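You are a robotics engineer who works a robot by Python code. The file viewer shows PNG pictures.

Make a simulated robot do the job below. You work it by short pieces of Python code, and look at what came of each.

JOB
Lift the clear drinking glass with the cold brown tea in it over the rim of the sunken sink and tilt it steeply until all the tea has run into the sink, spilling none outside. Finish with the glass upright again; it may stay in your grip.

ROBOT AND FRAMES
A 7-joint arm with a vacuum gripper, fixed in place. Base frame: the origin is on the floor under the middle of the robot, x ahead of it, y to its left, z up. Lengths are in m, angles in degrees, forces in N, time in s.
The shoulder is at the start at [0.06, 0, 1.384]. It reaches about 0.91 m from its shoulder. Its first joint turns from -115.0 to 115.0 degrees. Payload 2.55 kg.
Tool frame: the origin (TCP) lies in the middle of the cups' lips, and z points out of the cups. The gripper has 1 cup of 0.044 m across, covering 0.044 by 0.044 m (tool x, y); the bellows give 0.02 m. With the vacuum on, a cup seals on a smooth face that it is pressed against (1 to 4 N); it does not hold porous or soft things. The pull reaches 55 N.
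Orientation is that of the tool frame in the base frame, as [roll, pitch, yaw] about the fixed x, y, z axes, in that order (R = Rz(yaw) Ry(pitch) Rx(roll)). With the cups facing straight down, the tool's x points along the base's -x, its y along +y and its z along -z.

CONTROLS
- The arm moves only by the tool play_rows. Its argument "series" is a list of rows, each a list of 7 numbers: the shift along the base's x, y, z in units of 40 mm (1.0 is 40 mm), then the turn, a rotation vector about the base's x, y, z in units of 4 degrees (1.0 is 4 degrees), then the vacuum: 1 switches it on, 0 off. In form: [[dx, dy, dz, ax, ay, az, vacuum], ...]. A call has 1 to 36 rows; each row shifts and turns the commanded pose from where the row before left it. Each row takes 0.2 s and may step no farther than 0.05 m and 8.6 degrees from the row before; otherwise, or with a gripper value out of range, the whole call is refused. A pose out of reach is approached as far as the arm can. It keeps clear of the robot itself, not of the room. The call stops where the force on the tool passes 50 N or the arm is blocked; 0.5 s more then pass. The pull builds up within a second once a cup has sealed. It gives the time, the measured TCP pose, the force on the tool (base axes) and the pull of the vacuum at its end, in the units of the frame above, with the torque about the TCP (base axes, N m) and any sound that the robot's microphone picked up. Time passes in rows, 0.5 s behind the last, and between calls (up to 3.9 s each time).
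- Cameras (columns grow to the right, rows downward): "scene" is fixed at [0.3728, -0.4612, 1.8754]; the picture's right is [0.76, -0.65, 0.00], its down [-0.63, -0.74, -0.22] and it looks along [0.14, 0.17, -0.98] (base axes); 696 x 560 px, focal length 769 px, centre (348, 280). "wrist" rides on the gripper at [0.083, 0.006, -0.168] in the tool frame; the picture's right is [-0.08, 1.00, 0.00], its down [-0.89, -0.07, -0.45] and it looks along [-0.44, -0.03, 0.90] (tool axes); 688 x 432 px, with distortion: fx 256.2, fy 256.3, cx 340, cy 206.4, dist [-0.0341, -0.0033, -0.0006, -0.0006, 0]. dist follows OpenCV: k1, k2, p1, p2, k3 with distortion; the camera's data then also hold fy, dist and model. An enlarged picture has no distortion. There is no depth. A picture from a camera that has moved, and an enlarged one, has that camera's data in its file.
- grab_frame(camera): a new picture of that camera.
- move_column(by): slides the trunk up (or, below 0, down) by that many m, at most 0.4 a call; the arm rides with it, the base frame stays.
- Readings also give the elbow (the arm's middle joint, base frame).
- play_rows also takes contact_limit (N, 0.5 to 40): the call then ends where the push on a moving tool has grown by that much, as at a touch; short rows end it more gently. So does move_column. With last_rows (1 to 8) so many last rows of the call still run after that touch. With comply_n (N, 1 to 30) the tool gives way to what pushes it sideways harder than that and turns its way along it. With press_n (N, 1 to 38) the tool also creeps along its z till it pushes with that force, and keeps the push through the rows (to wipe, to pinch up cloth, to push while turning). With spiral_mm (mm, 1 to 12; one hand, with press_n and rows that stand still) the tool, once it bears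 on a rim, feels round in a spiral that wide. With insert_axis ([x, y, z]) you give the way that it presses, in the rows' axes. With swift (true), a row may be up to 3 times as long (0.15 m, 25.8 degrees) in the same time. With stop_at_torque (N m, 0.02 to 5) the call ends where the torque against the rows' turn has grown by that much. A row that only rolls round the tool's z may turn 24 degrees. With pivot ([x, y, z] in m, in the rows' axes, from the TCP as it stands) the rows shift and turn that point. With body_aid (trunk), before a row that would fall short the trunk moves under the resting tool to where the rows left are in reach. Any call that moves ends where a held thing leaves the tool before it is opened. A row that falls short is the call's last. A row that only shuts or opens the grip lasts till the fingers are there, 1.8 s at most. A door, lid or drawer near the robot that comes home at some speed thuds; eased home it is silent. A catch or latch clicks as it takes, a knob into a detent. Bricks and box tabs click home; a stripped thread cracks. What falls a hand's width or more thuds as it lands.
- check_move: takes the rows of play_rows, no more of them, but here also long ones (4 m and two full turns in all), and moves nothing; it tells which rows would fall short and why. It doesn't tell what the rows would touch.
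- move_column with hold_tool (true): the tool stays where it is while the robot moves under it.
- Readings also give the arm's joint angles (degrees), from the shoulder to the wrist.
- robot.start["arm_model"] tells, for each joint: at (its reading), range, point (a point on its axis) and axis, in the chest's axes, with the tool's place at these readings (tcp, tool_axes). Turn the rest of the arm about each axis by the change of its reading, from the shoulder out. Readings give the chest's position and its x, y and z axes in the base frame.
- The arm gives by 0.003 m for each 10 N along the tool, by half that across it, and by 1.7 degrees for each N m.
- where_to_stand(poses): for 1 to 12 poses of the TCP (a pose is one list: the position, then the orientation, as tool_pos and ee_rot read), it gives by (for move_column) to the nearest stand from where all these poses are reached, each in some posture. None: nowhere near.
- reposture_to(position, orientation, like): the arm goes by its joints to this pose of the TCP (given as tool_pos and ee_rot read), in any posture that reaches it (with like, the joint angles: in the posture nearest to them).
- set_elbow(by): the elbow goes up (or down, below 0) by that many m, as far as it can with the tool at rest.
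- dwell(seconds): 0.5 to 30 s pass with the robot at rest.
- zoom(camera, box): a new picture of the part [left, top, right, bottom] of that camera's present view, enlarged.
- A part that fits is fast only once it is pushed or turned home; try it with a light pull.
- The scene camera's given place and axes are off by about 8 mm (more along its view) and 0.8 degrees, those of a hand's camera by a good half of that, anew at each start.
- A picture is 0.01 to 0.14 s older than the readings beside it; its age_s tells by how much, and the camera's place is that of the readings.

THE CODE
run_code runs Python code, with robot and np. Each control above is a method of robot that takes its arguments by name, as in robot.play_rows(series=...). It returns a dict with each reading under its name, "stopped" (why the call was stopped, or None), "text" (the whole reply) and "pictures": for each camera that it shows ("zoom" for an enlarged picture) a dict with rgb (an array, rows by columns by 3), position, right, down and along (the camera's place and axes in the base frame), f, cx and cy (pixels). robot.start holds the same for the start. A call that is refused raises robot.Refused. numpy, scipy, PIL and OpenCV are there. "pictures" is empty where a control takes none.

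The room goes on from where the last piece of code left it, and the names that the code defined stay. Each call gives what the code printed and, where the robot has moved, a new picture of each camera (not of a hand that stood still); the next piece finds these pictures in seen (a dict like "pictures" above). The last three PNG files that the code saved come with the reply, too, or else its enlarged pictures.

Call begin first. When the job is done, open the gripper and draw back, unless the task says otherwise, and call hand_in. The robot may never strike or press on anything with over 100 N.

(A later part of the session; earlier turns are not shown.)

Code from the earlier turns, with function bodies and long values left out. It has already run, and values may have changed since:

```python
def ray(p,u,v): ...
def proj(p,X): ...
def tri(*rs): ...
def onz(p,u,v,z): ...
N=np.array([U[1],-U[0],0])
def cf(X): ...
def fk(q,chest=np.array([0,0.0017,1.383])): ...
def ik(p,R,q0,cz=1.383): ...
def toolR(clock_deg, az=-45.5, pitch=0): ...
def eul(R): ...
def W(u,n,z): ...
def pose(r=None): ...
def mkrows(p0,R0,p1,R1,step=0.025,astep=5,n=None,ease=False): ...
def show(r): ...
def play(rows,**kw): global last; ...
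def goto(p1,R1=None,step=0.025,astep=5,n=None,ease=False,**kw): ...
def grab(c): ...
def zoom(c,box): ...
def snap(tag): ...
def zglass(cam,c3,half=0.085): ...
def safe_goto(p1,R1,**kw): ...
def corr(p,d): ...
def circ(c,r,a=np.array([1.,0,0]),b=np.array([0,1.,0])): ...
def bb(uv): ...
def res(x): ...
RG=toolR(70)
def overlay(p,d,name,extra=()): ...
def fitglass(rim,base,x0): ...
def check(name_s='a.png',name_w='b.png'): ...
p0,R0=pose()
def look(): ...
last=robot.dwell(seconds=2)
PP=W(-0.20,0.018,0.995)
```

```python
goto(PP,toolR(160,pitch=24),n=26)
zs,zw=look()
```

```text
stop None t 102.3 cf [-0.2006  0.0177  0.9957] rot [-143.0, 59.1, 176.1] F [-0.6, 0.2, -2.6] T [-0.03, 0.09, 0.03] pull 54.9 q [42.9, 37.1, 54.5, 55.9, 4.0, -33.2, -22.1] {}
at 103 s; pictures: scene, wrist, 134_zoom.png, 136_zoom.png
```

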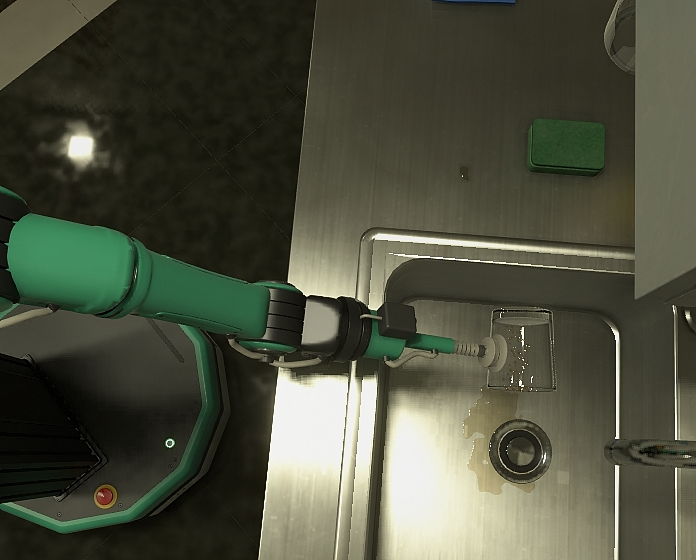

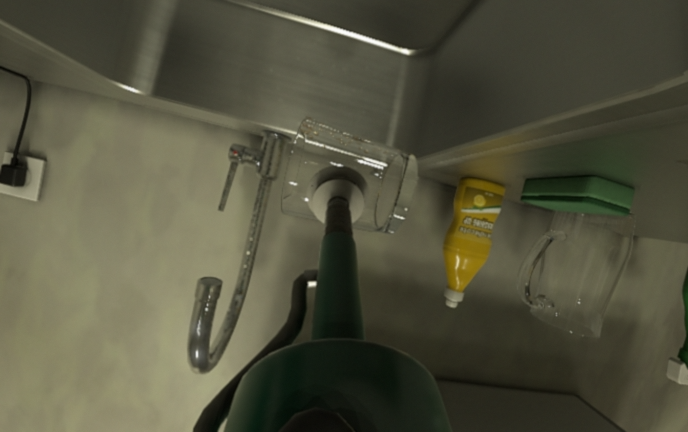

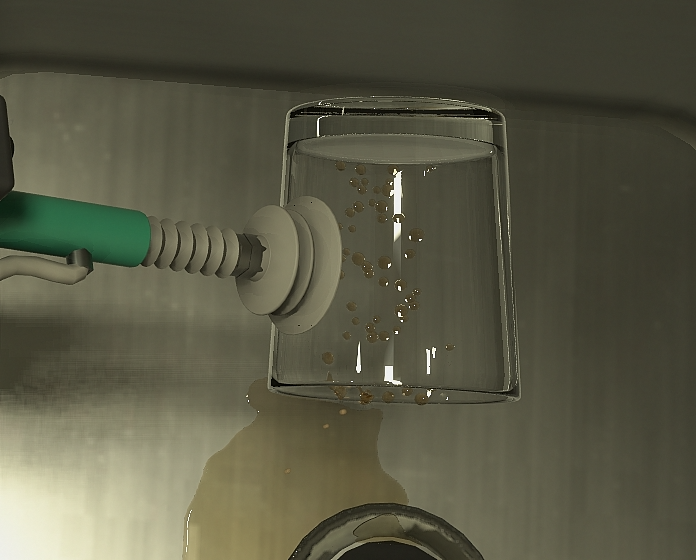

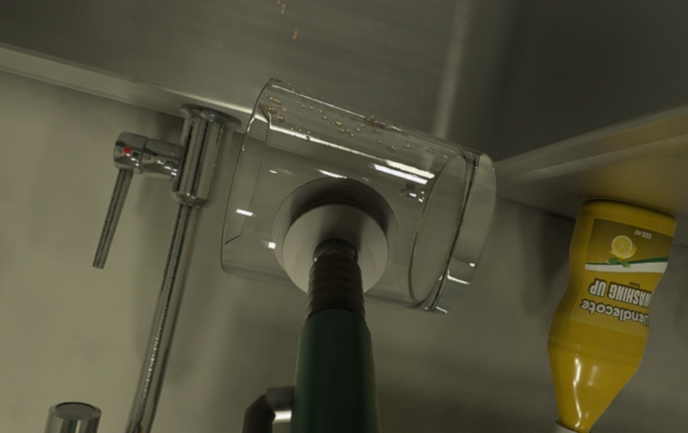

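```python
goto(PP,toolR(212,pitch=24),n=20,ease=True)
last=robot.dwell(seconds=8);show(last);print(last.get('mean force'))
zs,zw=look()
```

```text
stop None t 107.5 cf [-0.2024  0.018   0.9937] rot [130.2, 50.5, 77.6] F [-0.3, -0.3, -2.7] T [0.0, 0.12, 0.02] pull 55.3 q [42.8, 37.1, 55.0, 55.2, 4.4, -32.8, 29.6] {}
stop None t 115.5 cf [-0.2025  0.0178  0.9938] rot [130.2, 50.5, 77.6] F [-0.7, 0.0, -2.6] T [-0.01, 0.14, -0.06] pull 54.8 q [42.9, 37.1, 55.0, 55.2, 4.4, -32.8, 29.6] {}
[-0.05, 0.06, -2.67]
at 116 s; pictures: scene, wrist, 141_zoom.png, 143_zoom.png
```

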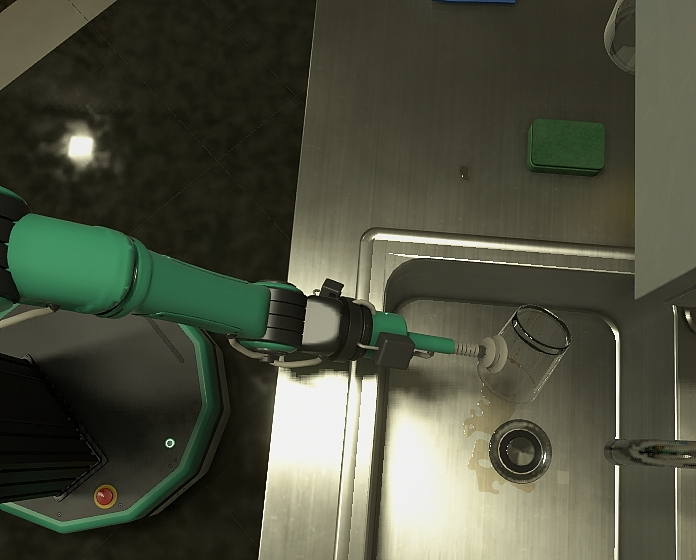

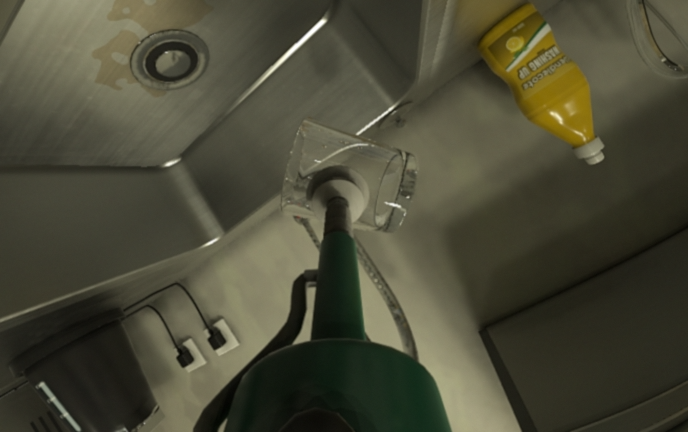

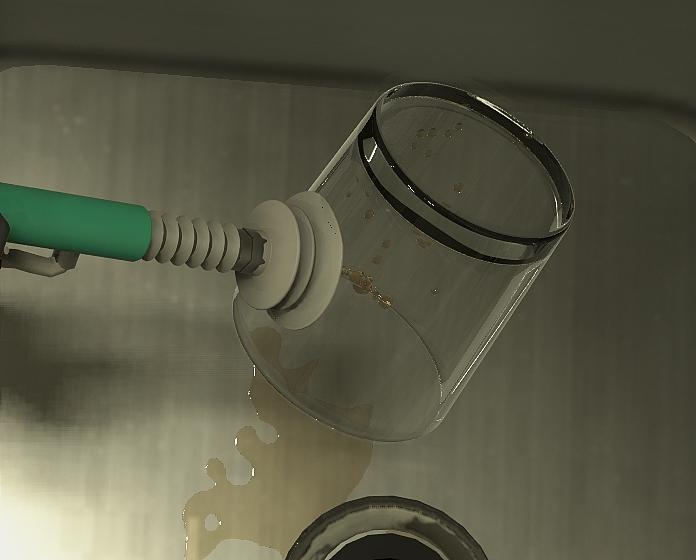

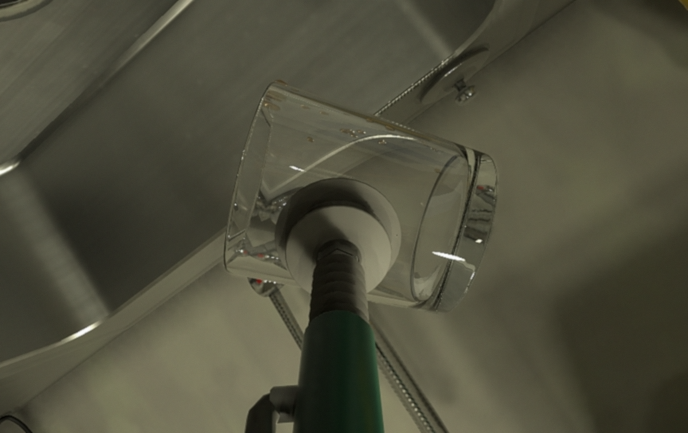

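```python
play([[0,0,0.5,0,0,0,1],[0,0,0,0,0,0,1],[0,0,-0.5,0,0,0,1],[0,0,0,0,0,0,1]]*2)
last=robot.dwell(seconds=6);show(last);print(last.get('mean force'))
zs,zw=look()
goto(PP,toolR(140,pitch=24),n=18,ease=True)
goto(PP,toolR(70,pitch=24),n=18,ease=True)
goto(W(-0.19,0.010,1.03),RG,n=16,ease=True)
last=robot.dwell(seconds=3);show(last);print(last.get('mean force'))
zs,zw=look()
```

```text
stop None t 117.6 cf [-0.201   0.018   0.9964] rot [130.2, 50.6, 77.6] F [0.8, 0.1, -2.7] T [-0.01, 0.1, -0.02] pull 54.9 q [42.8, 37.0, 54.8, 55.5, 4.5, -32.9, 29.5] {}
stop None t 123.6 cf [-0.201   0.0182  0.9961] rot [130.2, 50.4, 77.7] F [0.3, 0.5, -3.0] T [-0.02, 0.08, -0.02] pull 55.7 q [42.8, 37.0, 54.8, 55.5, 4.5, -32.8, 29.5] {}
[-0.01, 0.1, -2.72]
stop None t 127.4 cf [-0.1993  0.0178  0.9946] rot [-124.4, 44.6, -161.1] F [0.8, -0.3, -3.0] T [-0.03, 0.06, 0.05] pull 54.6 q [42.6, 38.0, 53.3, 57.1, 4.7, -34.5, -42.6] {}
stop None t 131.4 cf [-0.201   0.018   0.9937] rot [-115.1, -18.3, -127.4] F [-0.1, 0.3, -2.8] T [0.04, 0.08, 0.05] pull 54.9 q [42.5, 39.0, 51.3, 58.4, 5.2, -34.8, -113.0] {}
stop None t 134.9 cf [-0.19    0.0102  1.0287] rot [-90.3, -20.2, -135.2] F [-0.1, 0.7, -3.5] T [0.02, 0.14, 0.07] pull 54.8 q [41.1, 46.5, 57.3, 52.3, 4.6, -65.7, -112.1] {}
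stop None t 137.9 cf [-0.1898  0.0095  1.0301] rot [-90.3, -20.2, -135.2] F [0.3, -0.3, -1.9] T [0.0, 0.09, 0.03] pull 55.1 q [41.1, 46.3, 57.4, 52.3, 4.6, -65.6, -112.0] {}
[-0.06, -0.04, -2.65]
at 138 s; pictures: scene, wrist, 150_zoom.png, 156_zoom.png, 158_zoom.png
```

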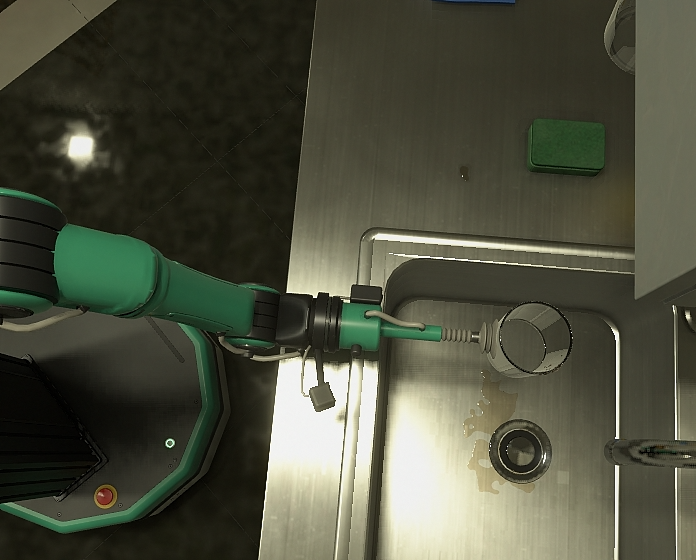

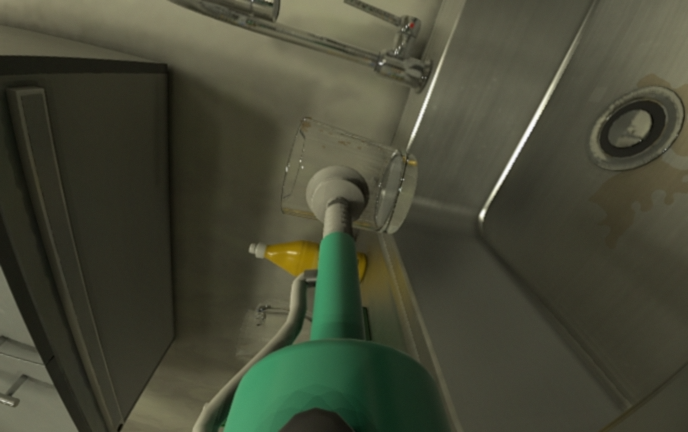

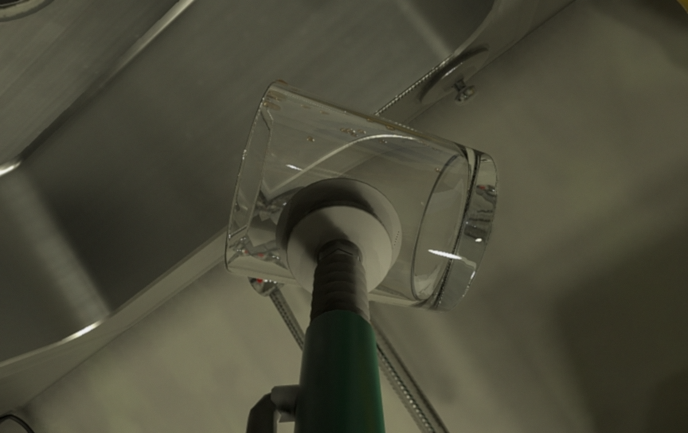

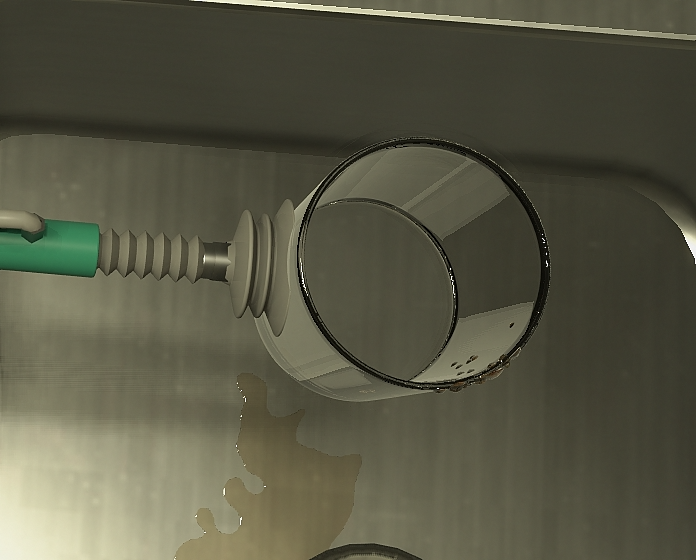

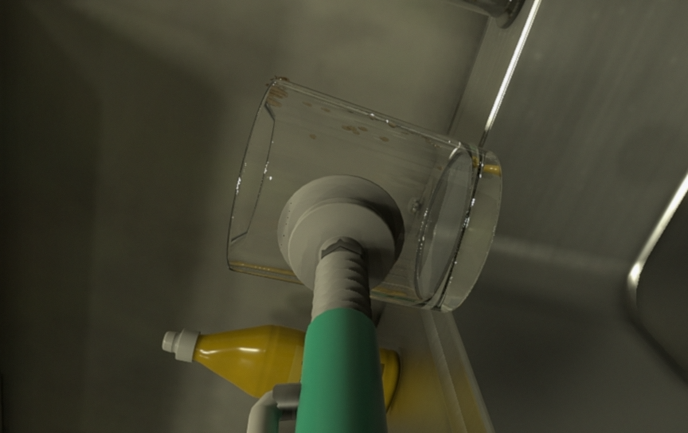

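```python
RS=toolR(70,pitch=-1)
goto(W(0.10,-0.072,1.03),RS,n=26,ease=True)
goto(W(0.10,-0.072,0.974),RS,n=12,ease=True)
goto(W(0.10,-0.072,0.958),RS,step=0.0008,contact_limit=2.5)
last=robot.dwell(seconds=1.5);show(last);print(last.get('mean force'))
zs,zw=look()
```

```text
stop None t 143.4 cf [ 0.0998 -0.0714  1.0301] rot [-89.2, -19.9, -135.8] F [0.2, -0.1, -2.2] T [0.03, 0.13, 0.01] pull 55.4 q [1.8, 55.2, 49.1, 44.8, 47.8, -68.8, -132.1] {}
stop None t 145.8 cf [ 0.1005 -0.0714  0.9744] rot [-88.6, -19.9, -136.0] F [0.2, 0.9, -3.0] T [0.02, 0.14, 0.04] pull 55.4 q [1.7, 69.0, 44.2, 36.9, 47.5, -69.9, -131.3] {}
stop stopped in row 15: the force on the tool changed by as much as was asked; the commanded pose now lies on the row's line, as far along as the tool got t 149.2 cf [ 0.1012 -0.0721  0.9642] rot [-88.5, -19.9, -136.0] F [0.0, 0.7, -0.8] T [-0.03, 0.06, 0.01] pull 54.8 q [1.7, 71.5, 43.1, 35.6, 47.5, -70.1, -131.3] {}
stop None t 150.7 cf [ 0.1011 -0.072   0.9642] rot [-88.5, -19.9, -136.0] F [-0.8, 0.5, -1.4] T [0.0, 0.04, 0.02] pull 55.1 q [1.7, 71.5, 43.1, 35.6, 47.5, -70.1, -131.3] {}
[-0.44, 0.11, -1.18]
at 151 s; pictures: scene, wrist, 165_zoom.png, 167_zoom.png
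```

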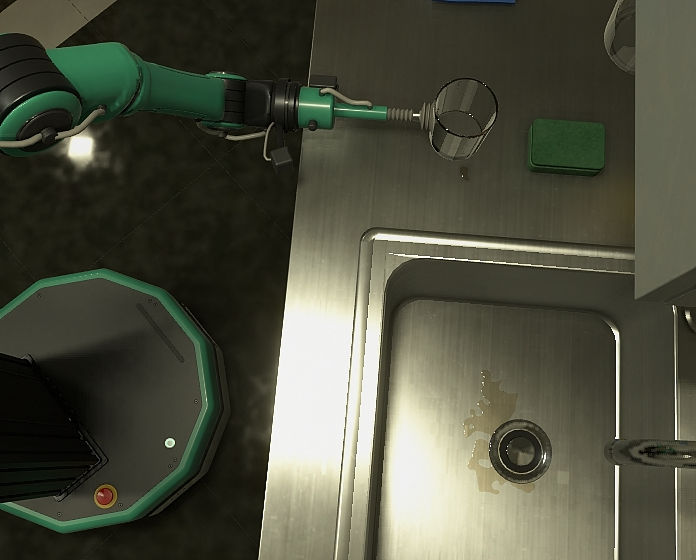

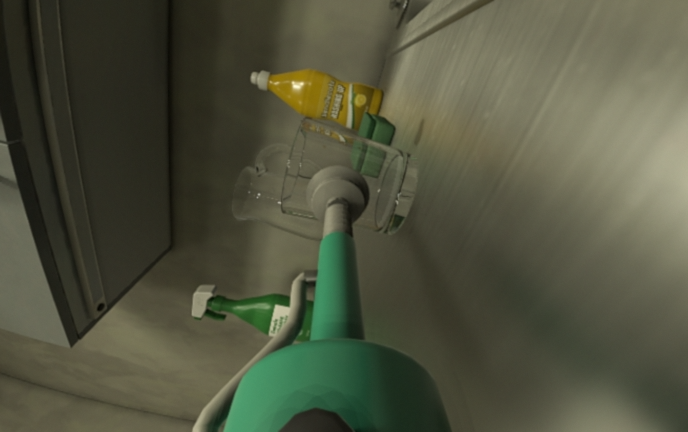

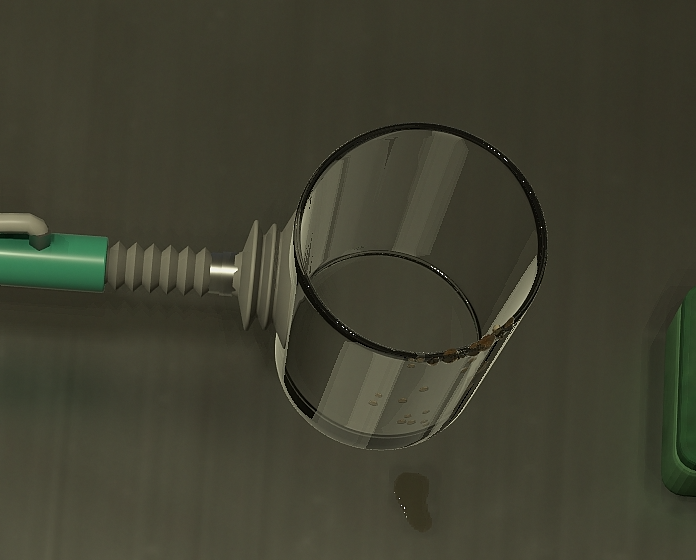

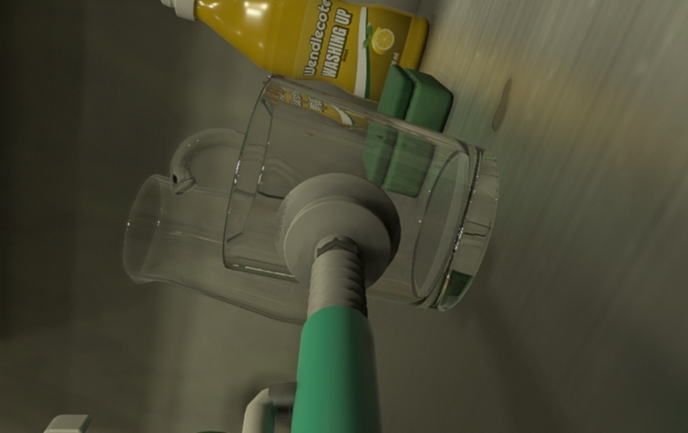

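```python
play([[0,0,-0.0006/0.04,0,0,0,1]]+[[0,0,0,0,0,0,1]]*3);print(last.get('mean force'))
VAC=0
play([[0,0,0,0,0,0,0]]*8)
if last['pull']<1:
    p0,R0=pose()
    goto(p0-N*0.02,R0,n=10)
    goto(W(0.10,-0.15,0.985),R0,n=10,ease=True)
    goto(W(0.08,-0.21,1.09),R0,n=10,ease=True)
    last=robot.dwell(seconds=2);show(last)
zs=zoom('scene',[380,50,630,260])
zk=zoom('scene',[260,220,696,560])
zw=zglass('wrist',W(0.10,-0.035,0.96))
```

```text
stop None t 151.6 cf [ 0.1004 -0.0713  0.9657] rot [-88.4, -20.0, -136.1] F [0.5, -0.4, -0.2] T [-0.09, 0.0, 0.04] pull 55.0 q [1.7, 71.7, 43.1, 35.5, 47.3, -70.1, -131.2] {}
[0.12, 0.25, -0.98]
stop None t 154.3 cf [ 0.0991 -0.0718  0.9646] rot [-88.9, -20.0, -135.9] F [0.5, 0.7, -0.9] T [-0.03, 0.01, 0.03] pull 0.1 q [1.4, 70.1, 44.1, 36.7, 47.5, -70.5, -130.9] {}
stop None t 156.7 cf [ 0.1001 -0.091   0.9643] rot [-88.9, -20.0, -135.9] F [-0.2, 0.0, 0.0] T [-0.02, 0.0, 0.03] pull 0.2 q [-0.4, 67.2, 46.8, 39.4, 48.7, -72.8, -129.6] {}
stop None t 158.9 cf [ 0.1017 -0.1508  0.9851] rot [-88.9, -20.0, -135.9] F [0.1, 0.9, 0.7] T [-0.03, 0.0, 0.01] pull 0.0 q [-6.3, 55.4, 54.5, 49.6, 53.3, -78.4, -126.3] {}
stop None t 161.2 cf [ 0.0788 -0.2098  1.0891] rot [-88.9, -20.0, -135.9] F [0.0, 0.4, 0.7] T [0.02, 0.04, -0.01] pull 0.1 q [-11.6, 25.4, 62.3, 74.4, 58.2, -81.3, -125.2] {}
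stop None t 163.2 cf [ 0.0784 -0.2095  1.0895] rot [-89.0, -20.0, -135.8] F [0.3, -1.1, 0.4] T [0.0, -0.02, -0.01] pull 0.0 q [-11.6, 25.3, 62.3, 74.4, 58.1, -81.3, -125.1] {}
at 163 s; pictures: scene, wrist, 175_zoom.png, 176_zoom.png, 178_zoom.png
```

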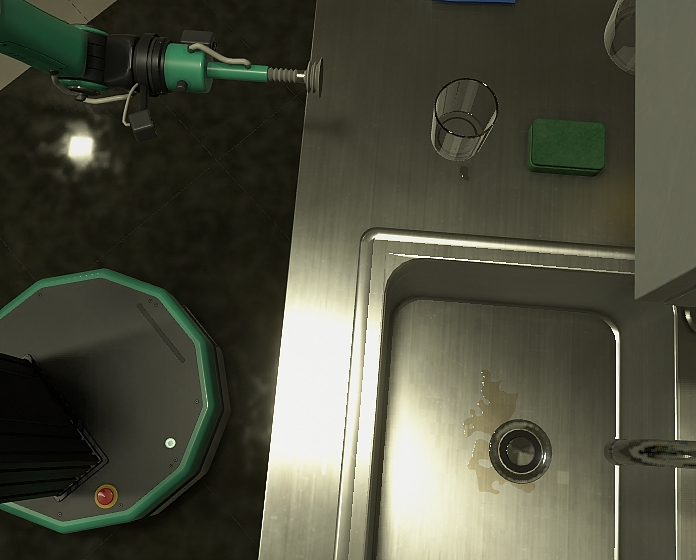

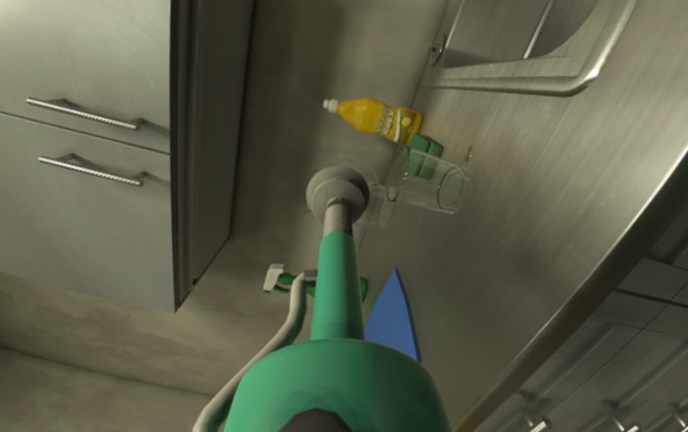

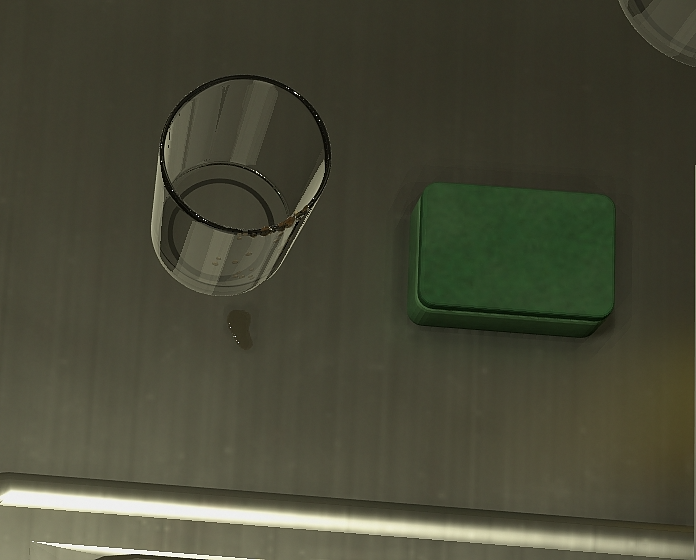

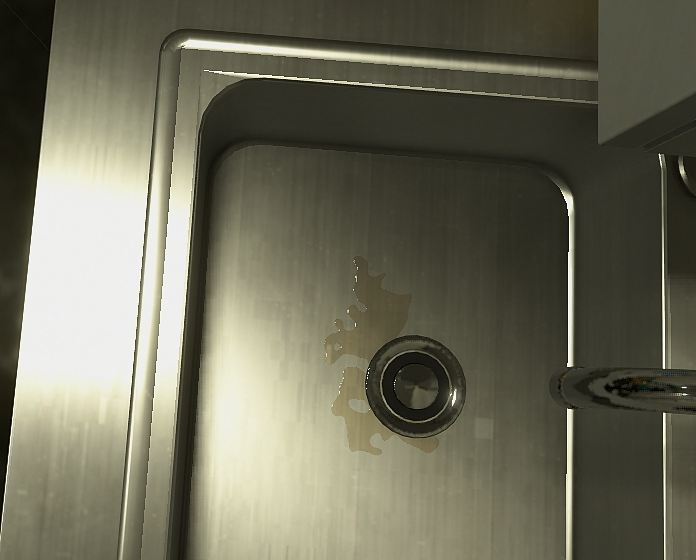

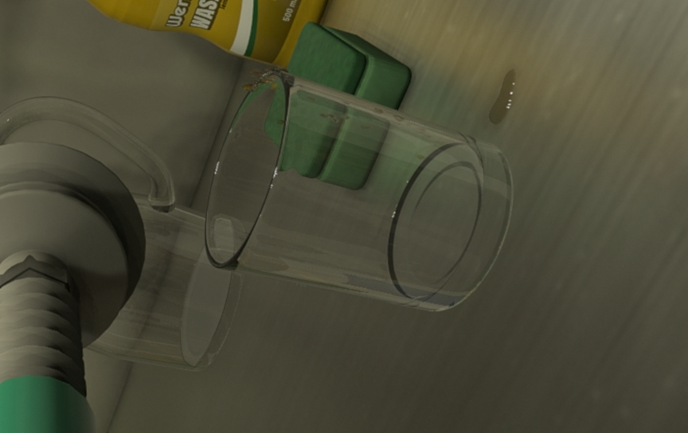

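Request:
hand_in()

```text
Handed in.
```

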